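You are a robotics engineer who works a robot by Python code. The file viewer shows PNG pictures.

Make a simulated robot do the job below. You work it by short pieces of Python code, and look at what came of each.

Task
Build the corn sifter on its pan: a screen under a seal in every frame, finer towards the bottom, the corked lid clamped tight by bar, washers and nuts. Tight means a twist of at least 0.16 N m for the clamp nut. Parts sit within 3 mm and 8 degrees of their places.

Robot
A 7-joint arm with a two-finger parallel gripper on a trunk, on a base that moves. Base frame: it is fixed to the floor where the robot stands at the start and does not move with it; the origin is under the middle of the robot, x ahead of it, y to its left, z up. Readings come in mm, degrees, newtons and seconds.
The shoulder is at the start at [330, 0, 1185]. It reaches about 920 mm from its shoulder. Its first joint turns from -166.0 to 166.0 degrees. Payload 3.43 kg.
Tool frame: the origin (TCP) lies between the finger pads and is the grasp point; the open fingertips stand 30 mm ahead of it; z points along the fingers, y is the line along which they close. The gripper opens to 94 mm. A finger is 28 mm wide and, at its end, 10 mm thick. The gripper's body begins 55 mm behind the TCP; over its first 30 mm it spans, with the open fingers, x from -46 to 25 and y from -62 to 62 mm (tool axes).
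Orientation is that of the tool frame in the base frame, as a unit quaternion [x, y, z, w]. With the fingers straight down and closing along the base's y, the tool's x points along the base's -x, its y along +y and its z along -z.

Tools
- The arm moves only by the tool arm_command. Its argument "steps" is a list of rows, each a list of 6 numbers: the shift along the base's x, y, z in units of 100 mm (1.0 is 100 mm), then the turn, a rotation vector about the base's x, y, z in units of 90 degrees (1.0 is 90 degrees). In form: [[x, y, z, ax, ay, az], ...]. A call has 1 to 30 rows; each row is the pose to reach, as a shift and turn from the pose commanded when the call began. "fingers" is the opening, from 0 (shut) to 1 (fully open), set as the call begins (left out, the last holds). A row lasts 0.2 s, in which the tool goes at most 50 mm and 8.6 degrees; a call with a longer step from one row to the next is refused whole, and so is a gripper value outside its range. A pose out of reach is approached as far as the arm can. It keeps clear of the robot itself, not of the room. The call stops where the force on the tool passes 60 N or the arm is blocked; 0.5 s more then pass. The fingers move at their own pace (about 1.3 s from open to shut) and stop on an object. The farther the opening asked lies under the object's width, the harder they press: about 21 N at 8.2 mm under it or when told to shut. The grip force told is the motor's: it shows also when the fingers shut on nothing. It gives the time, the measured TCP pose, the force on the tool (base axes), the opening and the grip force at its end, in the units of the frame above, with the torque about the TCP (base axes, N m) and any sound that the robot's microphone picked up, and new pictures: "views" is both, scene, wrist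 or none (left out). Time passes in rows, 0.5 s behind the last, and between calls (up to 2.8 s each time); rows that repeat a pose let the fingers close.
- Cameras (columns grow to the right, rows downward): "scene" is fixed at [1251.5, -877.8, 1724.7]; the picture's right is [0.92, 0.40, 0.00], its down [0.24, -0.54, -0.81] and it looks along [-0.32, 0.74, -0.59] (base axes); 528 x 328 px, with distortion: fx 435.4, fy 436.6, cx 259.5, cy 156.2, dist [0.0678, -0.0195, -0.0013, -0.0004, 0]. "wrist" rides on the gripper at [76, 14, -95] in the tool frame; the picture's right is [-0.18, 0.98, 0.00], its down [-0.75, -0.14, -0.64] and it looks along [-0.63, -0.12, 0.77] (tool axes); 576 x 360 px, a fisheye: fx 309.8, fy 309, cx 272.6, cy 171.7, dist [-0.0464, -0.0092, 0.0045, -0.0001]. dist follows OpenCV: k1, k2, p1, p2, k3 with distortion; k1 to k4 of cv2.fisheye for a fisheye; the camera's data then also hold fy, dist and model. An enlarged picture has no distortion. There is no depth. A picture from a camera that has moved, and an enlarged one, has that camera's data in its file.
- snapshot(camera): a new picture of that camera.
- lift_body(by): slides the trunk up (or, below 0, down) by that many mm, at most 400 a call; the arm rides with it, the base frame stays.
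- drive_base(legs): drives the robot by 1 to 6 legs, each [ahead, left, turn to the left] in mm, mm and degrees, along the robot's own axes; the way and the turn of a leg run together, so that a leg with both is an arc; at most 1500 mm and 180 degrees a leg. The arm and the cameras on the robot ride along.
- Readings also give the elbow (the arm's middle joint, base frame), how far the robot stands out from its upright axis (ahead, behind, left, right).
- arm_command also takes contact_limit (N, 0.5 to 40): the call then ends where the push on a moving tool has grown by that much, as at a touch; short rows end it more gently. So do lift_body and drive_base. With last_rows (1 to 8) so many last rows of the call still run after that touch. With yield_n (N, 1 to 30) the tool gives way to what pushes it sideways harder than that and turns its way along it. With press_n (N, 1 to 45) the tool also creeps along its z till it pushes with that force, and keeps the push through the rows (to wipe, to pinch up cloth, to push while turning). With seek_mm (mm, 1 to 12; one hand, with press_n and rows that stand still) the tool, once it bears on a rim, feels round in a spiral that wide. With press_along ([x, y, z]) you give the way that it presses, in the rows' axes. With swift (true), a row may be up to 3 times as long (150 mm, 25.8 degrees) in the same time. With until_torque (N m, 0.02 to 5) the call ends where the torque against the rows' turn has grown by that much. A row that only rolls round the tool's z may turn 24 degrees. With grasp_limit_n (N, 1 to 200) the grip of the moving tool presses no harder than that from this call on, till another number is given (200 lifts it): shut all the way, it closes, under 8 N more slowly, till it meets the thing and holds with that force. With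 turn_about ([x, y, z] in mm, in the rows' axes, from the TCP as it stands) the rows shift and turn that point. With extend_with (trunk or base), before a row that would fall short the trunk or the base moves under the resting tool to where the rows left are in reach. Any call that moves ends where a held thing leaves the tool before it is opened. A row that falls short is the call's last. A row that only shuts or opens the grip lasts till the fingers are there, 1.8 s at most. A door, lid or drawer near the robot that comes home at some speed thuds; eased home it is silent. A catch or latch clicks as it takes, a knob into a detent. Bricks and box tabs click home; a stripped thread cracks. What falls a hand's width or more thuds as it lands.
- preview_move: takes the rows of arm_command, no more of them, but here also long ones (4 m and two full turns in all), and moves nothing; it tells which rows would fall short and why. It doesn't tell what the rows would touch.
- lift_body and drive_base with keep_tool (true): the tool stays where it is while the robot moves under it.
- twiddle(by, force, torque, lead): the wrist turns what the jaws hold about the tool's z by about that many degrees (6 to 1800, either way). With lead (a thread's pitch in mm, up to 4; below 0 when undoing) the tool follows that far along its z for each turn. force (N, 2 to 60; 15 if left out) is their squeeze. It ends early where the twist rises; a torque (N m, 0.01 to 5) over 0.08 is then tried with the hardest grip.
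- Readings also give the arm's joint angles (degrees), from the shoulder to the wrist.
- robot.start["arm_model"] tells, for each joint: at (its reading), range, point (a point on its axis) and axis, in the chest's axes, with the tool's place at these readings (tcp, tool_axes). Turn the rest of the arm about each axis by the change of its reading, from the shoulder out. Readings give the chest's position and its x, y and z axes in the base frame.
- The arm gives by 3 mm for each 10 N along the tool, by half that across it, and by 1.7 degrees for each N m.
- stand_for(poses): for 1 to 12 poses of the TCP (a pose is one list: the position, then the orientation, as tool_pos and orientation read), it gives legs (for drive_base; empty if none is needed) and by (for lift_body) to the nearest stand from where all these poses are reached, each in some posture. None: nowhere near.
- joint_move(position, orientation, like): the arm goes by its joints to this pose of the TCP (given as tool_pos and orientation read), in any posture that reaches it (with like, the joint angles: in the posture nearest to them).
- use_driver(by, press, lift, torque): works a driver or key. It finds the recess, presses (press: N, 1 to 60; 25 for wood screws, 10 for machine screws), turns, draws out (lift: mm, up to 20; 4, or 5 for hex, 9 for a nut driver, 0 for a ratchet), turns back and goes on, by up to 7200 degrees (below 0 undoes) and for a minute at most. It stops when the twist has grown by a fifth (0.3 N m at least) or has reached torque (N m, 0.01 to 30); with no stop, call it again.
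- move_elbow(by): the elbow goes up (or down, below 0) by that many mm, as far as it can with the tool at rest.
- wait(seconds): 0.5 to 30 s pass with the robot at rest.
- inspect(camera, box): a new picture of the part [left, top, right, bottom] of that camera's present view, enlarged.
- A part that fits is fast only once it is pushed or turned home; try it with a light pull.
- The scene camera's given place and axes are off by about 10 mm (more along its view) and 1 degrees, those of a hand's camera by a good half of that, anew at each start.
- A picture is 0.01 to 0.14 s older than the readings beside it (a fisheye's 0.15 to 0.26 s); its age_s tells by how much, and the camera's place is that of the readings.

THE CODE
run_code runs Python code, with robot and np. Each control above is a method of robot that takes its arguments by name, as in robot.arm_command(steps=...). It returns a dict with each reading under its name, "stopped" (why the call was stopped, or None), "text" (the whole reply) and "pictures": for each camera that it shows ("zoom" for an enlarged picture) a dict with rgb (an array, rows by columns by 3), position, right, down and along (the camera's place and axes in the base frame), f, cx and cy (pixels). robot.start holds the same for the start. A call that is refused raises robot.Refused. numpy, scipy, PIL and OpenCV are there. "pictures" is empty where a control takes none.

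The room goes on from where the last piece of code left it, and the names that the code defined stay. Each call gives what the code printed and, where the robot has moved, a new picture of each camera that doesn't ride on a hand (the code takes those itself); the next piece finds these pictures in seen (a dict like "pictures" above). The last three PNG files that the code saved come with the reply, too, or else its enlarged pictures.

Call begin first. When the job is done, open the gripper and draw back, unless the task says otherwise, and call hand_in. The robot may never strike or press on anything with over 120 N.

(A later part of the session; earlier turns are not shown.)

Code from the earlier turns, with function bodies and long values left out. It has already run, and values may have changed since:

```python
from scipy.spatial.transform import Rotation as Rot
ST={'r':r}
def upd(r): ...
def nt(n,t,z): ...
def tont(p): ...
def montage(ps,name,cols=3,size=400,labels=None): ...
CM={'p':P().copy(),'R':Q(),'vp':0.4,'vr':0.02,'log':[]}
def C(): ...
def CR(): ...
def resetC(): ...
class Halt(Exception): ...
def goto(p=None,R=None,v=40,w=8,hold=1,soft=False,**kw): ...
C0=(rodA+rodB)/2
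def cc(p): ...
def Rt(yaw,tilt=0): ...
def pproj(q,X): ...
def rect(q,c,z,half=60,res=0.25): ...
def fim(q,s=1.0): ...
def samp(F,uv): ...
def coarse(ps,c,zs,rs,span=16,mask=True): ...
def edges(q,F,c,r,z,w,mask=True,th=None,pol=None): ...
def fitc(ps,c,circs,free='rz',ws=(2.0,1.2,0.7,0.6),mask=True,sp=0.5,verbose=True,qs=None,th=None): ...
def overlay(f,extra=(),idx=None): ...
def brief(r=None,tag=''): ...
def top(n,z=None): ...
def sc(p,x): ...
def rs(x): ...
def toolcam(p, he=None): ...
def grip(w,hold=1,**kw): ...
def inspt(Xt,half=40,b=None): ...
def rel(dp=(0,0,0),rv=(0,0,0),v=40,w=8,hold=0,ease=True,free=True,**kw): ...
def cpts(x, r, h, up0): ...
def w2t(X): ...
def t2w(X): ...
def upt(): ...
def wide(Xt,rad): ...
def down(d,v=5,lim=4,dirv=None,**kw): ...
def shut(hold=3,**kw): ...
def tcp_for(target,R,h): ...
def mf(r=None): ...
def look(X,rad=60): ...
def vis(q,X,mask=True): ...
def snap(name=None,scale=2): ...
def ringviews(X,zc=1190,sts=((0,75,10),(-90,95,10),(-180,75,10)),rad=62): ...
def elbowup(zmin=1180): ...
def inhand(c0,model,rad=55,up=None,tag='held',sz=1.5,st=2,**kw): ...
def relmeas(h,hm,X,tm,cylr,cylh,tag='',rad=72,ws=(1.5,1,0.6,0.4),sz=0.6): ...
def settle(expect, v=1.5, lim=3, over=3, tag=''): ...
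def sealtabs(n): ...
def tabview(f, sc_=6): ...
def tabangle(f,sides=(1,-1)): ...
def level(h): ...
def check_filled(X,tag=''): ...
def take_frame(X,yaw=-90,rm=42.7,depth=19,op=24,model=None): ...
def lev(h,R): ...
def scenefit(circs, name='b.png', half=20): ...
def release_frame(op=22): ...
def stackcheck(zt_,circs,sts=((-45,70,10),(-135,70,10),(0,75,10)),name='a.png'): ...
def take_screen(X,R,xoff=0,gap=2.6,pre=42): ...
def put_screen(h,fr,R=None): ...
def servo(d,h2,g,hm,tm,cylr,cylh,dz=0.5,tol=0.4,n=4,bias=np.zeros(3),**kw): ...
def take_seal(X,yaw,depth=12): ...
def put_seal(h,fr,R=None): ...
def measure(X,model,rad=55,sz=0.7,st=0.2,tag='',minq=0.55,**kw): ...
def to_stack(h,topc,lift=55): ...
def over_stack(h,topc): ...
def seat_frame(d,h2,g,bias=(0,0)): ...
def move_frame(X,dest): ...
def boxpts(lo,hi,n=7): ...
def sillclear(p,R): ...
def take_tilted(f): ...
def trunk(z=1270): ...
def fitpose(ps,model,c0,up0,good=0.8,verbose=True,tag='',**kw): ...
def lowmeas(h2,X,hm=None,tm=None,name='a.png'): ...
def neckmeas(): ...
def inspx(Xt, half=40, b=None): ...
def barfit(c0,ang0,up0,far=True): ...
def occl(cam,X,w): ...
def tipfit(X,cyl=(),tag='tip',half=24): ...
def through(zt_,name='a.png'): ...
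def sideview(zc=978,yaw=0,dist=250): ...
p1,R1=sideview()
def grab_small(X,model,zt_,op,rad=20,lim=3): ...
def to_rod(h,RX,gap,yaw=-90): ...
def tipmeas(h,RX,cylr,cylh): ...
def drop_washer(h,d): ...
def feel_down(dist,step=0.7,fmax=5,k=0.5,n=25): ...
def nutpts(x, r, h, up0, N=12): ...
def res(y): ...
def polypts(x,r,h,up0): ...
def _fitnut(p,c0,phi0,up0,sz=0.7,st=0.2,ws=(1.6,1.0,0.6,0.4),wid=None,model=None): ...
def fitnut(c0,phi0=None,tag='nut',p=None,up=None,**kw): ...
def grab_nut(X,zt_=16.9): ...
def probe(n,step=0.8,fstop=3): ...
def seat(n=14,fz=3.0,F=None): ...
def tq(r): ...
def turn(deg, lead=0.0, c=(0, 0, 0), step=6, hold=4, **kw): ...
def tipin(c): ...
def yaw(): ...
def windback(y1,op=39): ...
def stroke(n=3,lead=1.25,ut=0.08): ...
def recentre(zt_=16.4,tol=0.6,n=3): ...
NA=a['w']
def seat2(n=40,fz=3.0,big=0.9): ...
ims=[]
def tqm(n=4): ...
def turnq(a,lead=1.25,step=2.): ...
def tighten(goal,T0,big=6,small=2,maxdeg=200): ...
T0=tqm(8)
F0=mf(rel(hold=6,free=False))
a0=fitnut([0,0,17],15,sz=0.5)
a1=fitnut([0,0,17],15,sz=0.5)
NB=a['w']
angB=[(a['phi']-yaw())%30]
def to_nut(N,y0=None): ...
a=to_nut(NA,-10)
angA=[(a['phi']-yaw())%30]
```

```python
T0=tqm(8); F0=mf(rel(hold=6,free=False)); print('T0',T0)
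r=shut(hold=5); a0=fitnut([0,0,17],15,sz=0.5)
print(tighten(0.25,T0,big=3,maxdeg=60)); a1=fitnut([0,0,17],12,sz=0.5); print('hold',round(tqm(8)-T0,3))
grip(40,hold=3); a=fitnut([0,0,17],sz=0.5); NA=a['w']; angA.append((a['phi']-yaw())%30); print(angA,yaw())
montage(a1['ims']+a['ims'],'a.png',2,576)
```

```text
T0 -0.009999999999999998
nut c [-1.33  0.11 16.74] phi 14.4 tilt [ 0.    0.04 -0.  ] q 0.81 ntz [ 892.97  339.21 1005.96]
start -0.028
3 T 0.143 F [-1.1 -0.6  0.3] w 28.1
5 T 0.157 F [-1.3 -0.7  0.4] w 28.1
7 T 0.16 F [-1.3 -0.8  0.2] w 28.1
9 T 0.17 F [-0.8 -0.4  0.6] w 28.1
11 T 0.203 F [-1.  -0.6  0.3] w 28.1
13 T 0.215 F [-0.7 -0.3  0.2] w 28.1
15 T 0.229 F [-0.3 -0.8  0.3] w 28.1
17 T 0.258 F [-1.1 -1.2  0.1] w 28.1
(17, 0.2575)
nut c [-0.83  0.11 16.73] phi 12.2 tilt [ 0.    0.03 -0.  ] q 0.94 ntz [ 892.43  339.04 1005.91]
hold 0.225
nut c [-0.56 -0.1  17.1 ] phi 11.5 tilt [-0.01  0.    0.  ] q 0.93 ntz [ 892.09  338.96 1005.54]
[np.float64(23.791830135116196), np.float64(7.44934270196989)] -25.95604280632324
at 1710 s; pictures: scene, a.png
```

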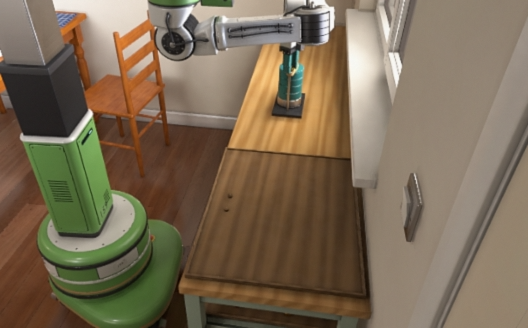

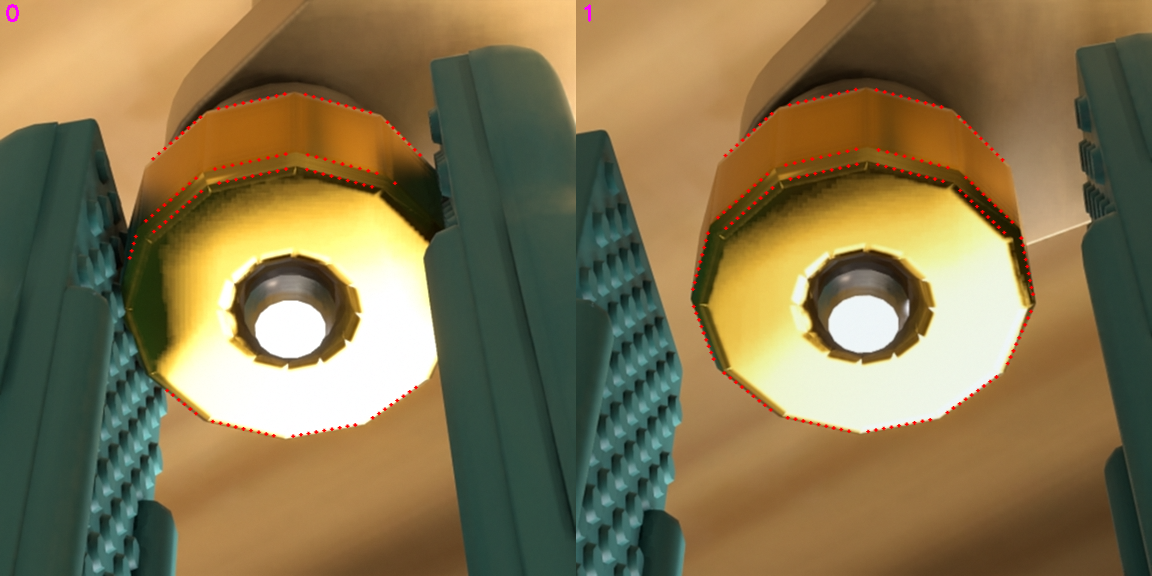

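```python
a=to_nut(NB,-17); print('B yaw',yaw(),'phi',a['phi']); angB.append((a['phi']-yaw())%30)
T0=0.; F0=mf(rel(hold=6,free=False)); print('T0',tqm(8))
r=shut(hold=5)
print(tighten(0.265,T0,big=3,maxdeg=30)); print('hold',round(tqm(8)-T0,3))
grip(40,hold=3); b=fitnut([0,0,17],sz=0.5); NB=b['w']; angB.append((b['phi']-yaw())%30); print(np.round(angB,1),yaw())
a=to_nut(NA,-22); print('A yaw',yaw(),'phi',a['phi']); angA.append((a['phi']-yaw())%30)
print('T0',tqm(8)); r=shut(hold=5)
print(tighten(0.265,T0,big=3,maxdeg=30)); print('hold',round(tqm(8)-T0,3))
grip(40,hold=3); a=fitnut([0,0,17],sz=0.5); NA=a['w']; angA.append((a['phi']-yaw())%30); print(np.round(angA,1),yaw())
montage(b['ims']+a['ims'],'a.png',2,576)
```

```text
nut c [-1.23 -1.56 42.12] phi 14.5 tilt [-0.01  0.    0.  ] q 0.92 ntz [ 896.53  474.73 1005.28]
nut c [ 0.23 -0.51 16.45] phi 14.8 tilt [-0.    0.07 -0.  ] q 0.87 ntz [ 895.94  474.87 1005.83]
B yaw -16.511952344126144 phi 14.807868157818831
T0 0.00125
start -0.015
3 T 0.221 F [-0.7 -1.6  0.2] w 28.0
5 T 0.227 F [ 1.3 -2.9  0.1] w 28.0
7 T 0.24 F [ 2.7 -0.1  0.3] w 28.0
9 T 0.163 F [-0.4 -0.7 -0. ] w 28.0
11 T 0.279 F [-1.7 -1.7 -0. ] w 28.0
(11, 0.27875000000000005)
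hold 0.216
nut c [ 0.48 -0.16 16.41] phi 11.4 tilt [-0.03  0.08 -0.  ] q 0.89 ntz [ 895.8   475.38 1005.83]
[1.4 1.3 8.9] -27.511952344126144
nut c [-0.62 -0.36 41.56] phi 15.7 tilt [-0.02  0.02  0.  ] q 0.89 ntz [ 892.63  338.64 1005.89]
nut c [ 0.57  0.02 16.96] phi 15.1 tilt [-0.02  0.03  0.  ] q 0.92 ntz [ 891.99  339.05 1005.93]
A yaw -22.74337398260991 phi 15.094235687861179
T0 0.0125
start -0.02
3 T 0.246 F [-0.1 -0.3  1.2] w 28.5
5 T 0.236 F [2.8 0.6 1.2] w 28.5
7 T 0.251 F [2.8 0.1 3.4] w 28.5
9 T 0.281 F [ 0.4 -0.7  3.6] w 28.5
(9, 0.28125)
hold 0.217
nut c [ 0.66 -0.15 16.57] phi 10.1 tilt [-0.01  0.04  0.  ] q 0.96 ntz [ 891.86  339.02 1006.29]
[23.8  7.4  7.8 11.8] -31.74337398260988
at 1788 s; pictures: scene, a.png
```

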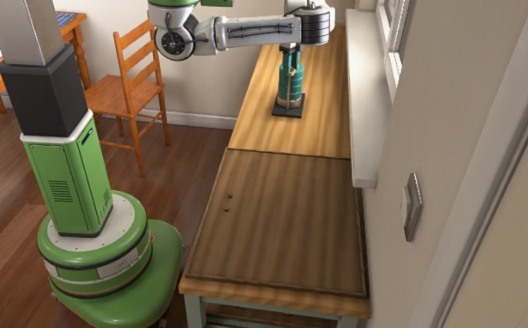

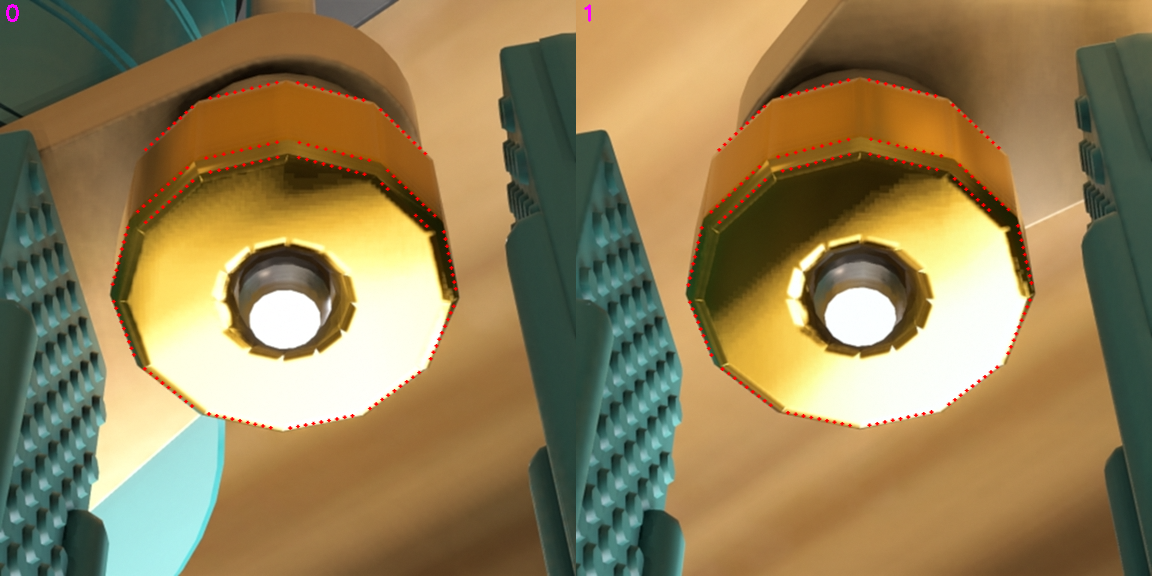

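```python
rel((0,0,25),v=6,free=False); rel((0,0,50),v=15,hold=1); brief()
print(tont(p1) if 'p1' in globals() else None)
```

```text
 t 1791.2 ntz [ 893.   339.3 1098.6] C [ 892.6  338.9 1098. ] yaw,tilt,roll [-31.8   0.1   0.2] F [ 0.1 -0.4 -0.6] T [-0.01 -0.03  0.02] w 40.2 g 0.0 elb [ 954.   17. 1319.] j [  2 102 -93  95 -78  86 -52] | stop: None 
[765.33699467 392.46402318 975.34954208]
at 1791 s; pictures: scene
```

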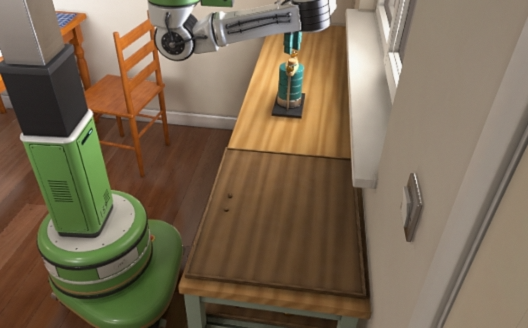

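```python
ps,Rs=sideview(); print(tont(ps))
goto(nt(770,400,1090),Rt(0),v=25); goto(np.r_[ps[:2],1060],Rs,v=20); goto(ps,Rs,v=15,hold=3); brief()
pa=wide(w2t(np.r_[C0[:2],915]),125); pb=wide(w2t(NA-[0,0,14]),28); pc=wide(w2t(NB-[0,0,14]),28); pd=wide(w2t(np.r_[C0[:2],975]),80)
montage([pa['rgb'],pd['rgb'],pb['rgb'],pc['rgb']],'a.png',2,576)
```

```text
[765.33699467 392.46402318 975.34954208]
 t 1797.9 ntz [764.4 391.1 976.5] C [765.2 392.3 975.5] yaw,tilt,roll [ -0. -50.  -0.] F [ 0.8 -0.1 -0.3] T [0.   0.   0.02] w 40.2 g 0.0 elb [ 856.  231. 1253.] j [ -35   94 -111  104 -120  110  -36] | stop: None ['mean force: [0.16, 0.07, -0.21]']
at 1798 s; pictures: scene, a.png
```

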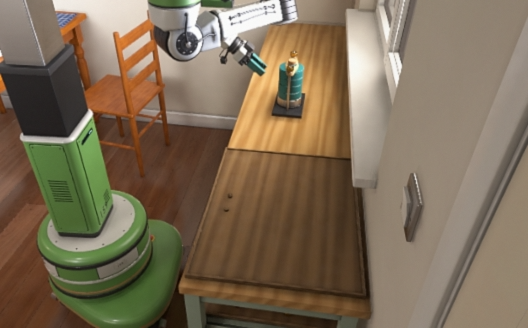

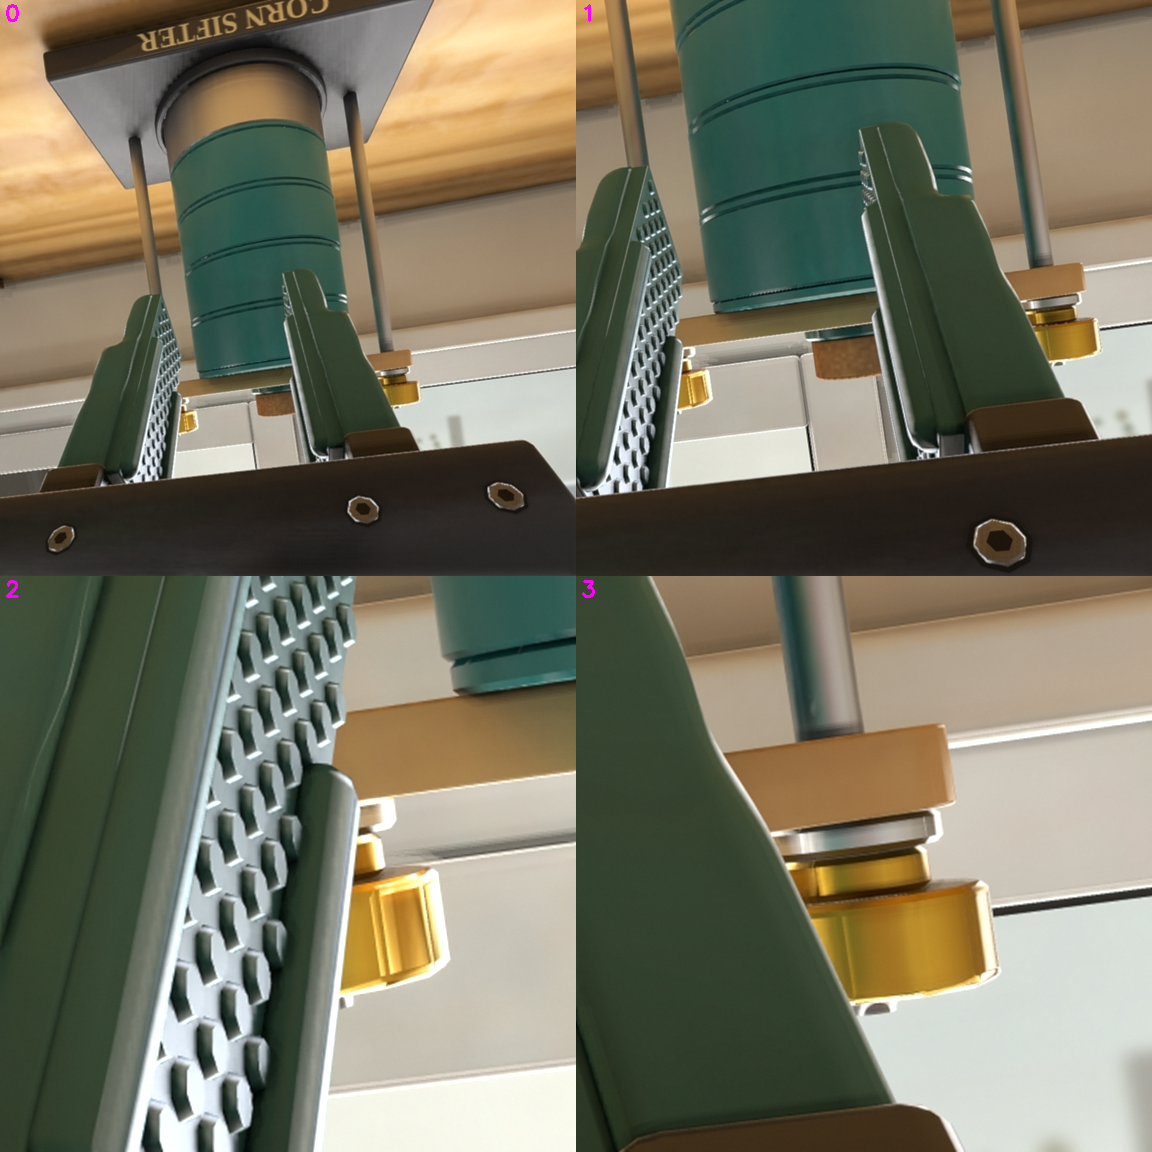

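```python
grip(94,hold=6)
pd=wide(w2t(np.r_[C0[:2],975]),80); pb=wide(w2t(NA-[0,0,14]),28); pc=wide(w2t(NB-[0,0,14]),28)
goto(np.r_[ps[:2],1070],Rs,v=20); goto(nt(750,300,1110),Rt(0),v=25); goto(nt(800,60,1110),Rt(0),v=30,hold=3); brief()
z=robot.inspect(camera='scene',box=[250,40,335,125])['pictures']['zoom']
montage([pd['rgb'],z['rgb'],pb['rgb'],pc['rgb']],'a.png',2,576)
```

```text
t 1806.9 ntz [ 799.7   60.1 1110.2] C [ 799.9   60.  1110. ] yaw,tilt,roll [ 0.2 -0.2  0.1] F [-0.   1.5  0.7] T [-0.02 -0.    0.  ] w 93.7 g 0.0 elb [ 892. -253. 1278.] j [ 46  93 -77 143 -78  96 -79] | stop: None ['mean force: [0.0, -0.03, 0.01]']
at 1807 s; pictures: scene, a.png
```

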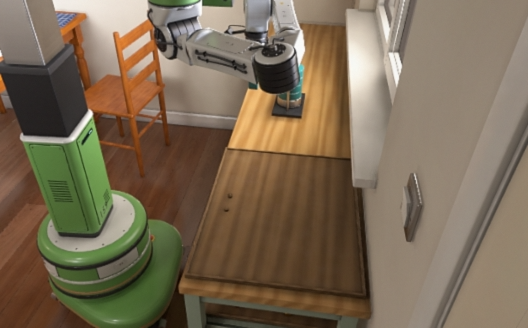

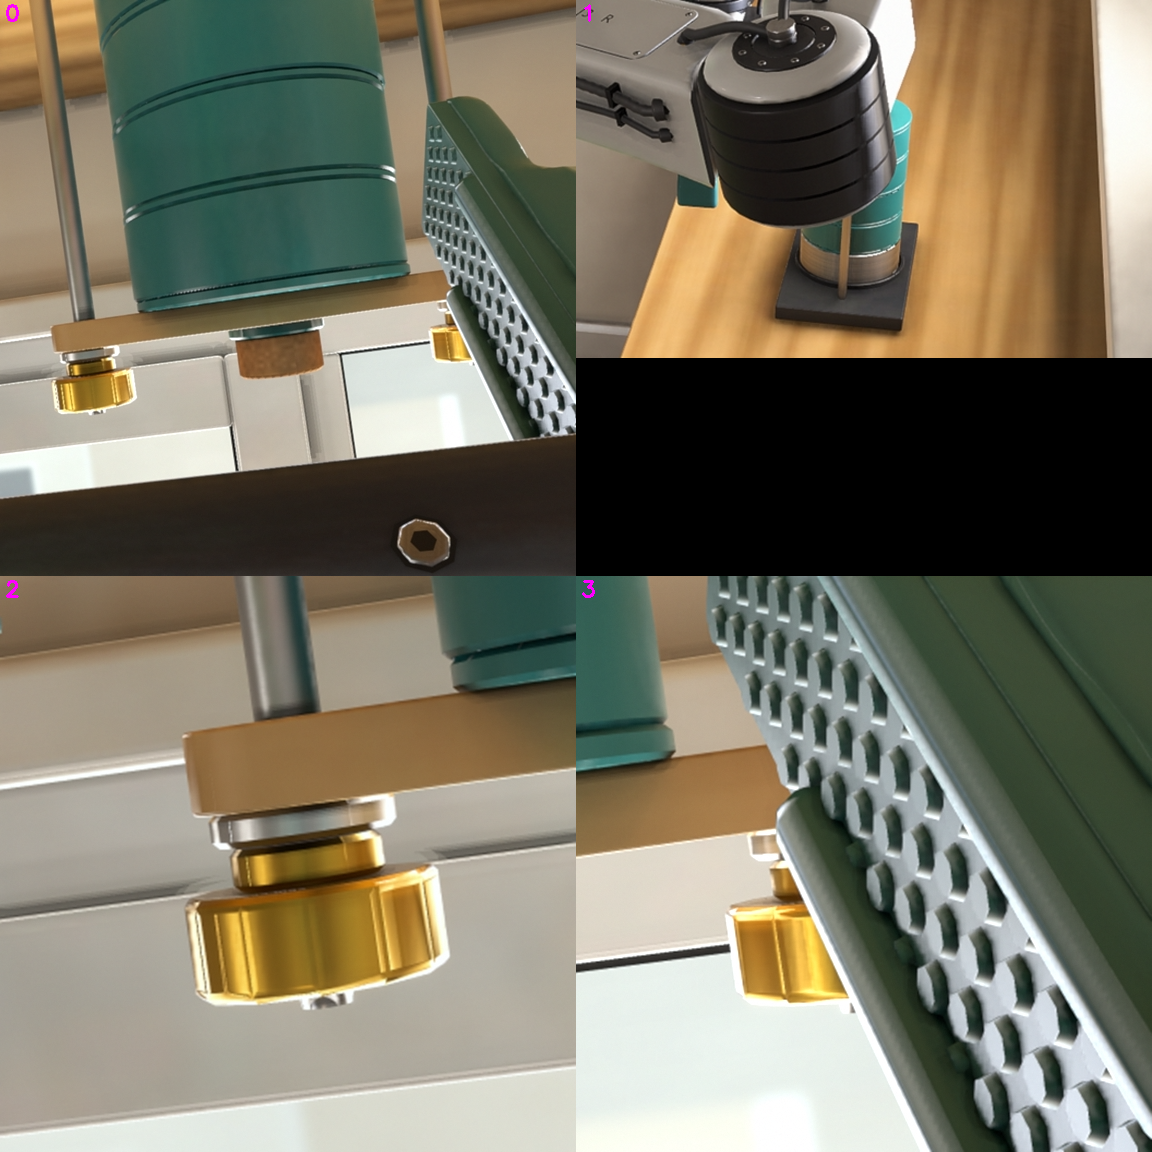

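Request:
hand_in()

```text
Handed in.
```

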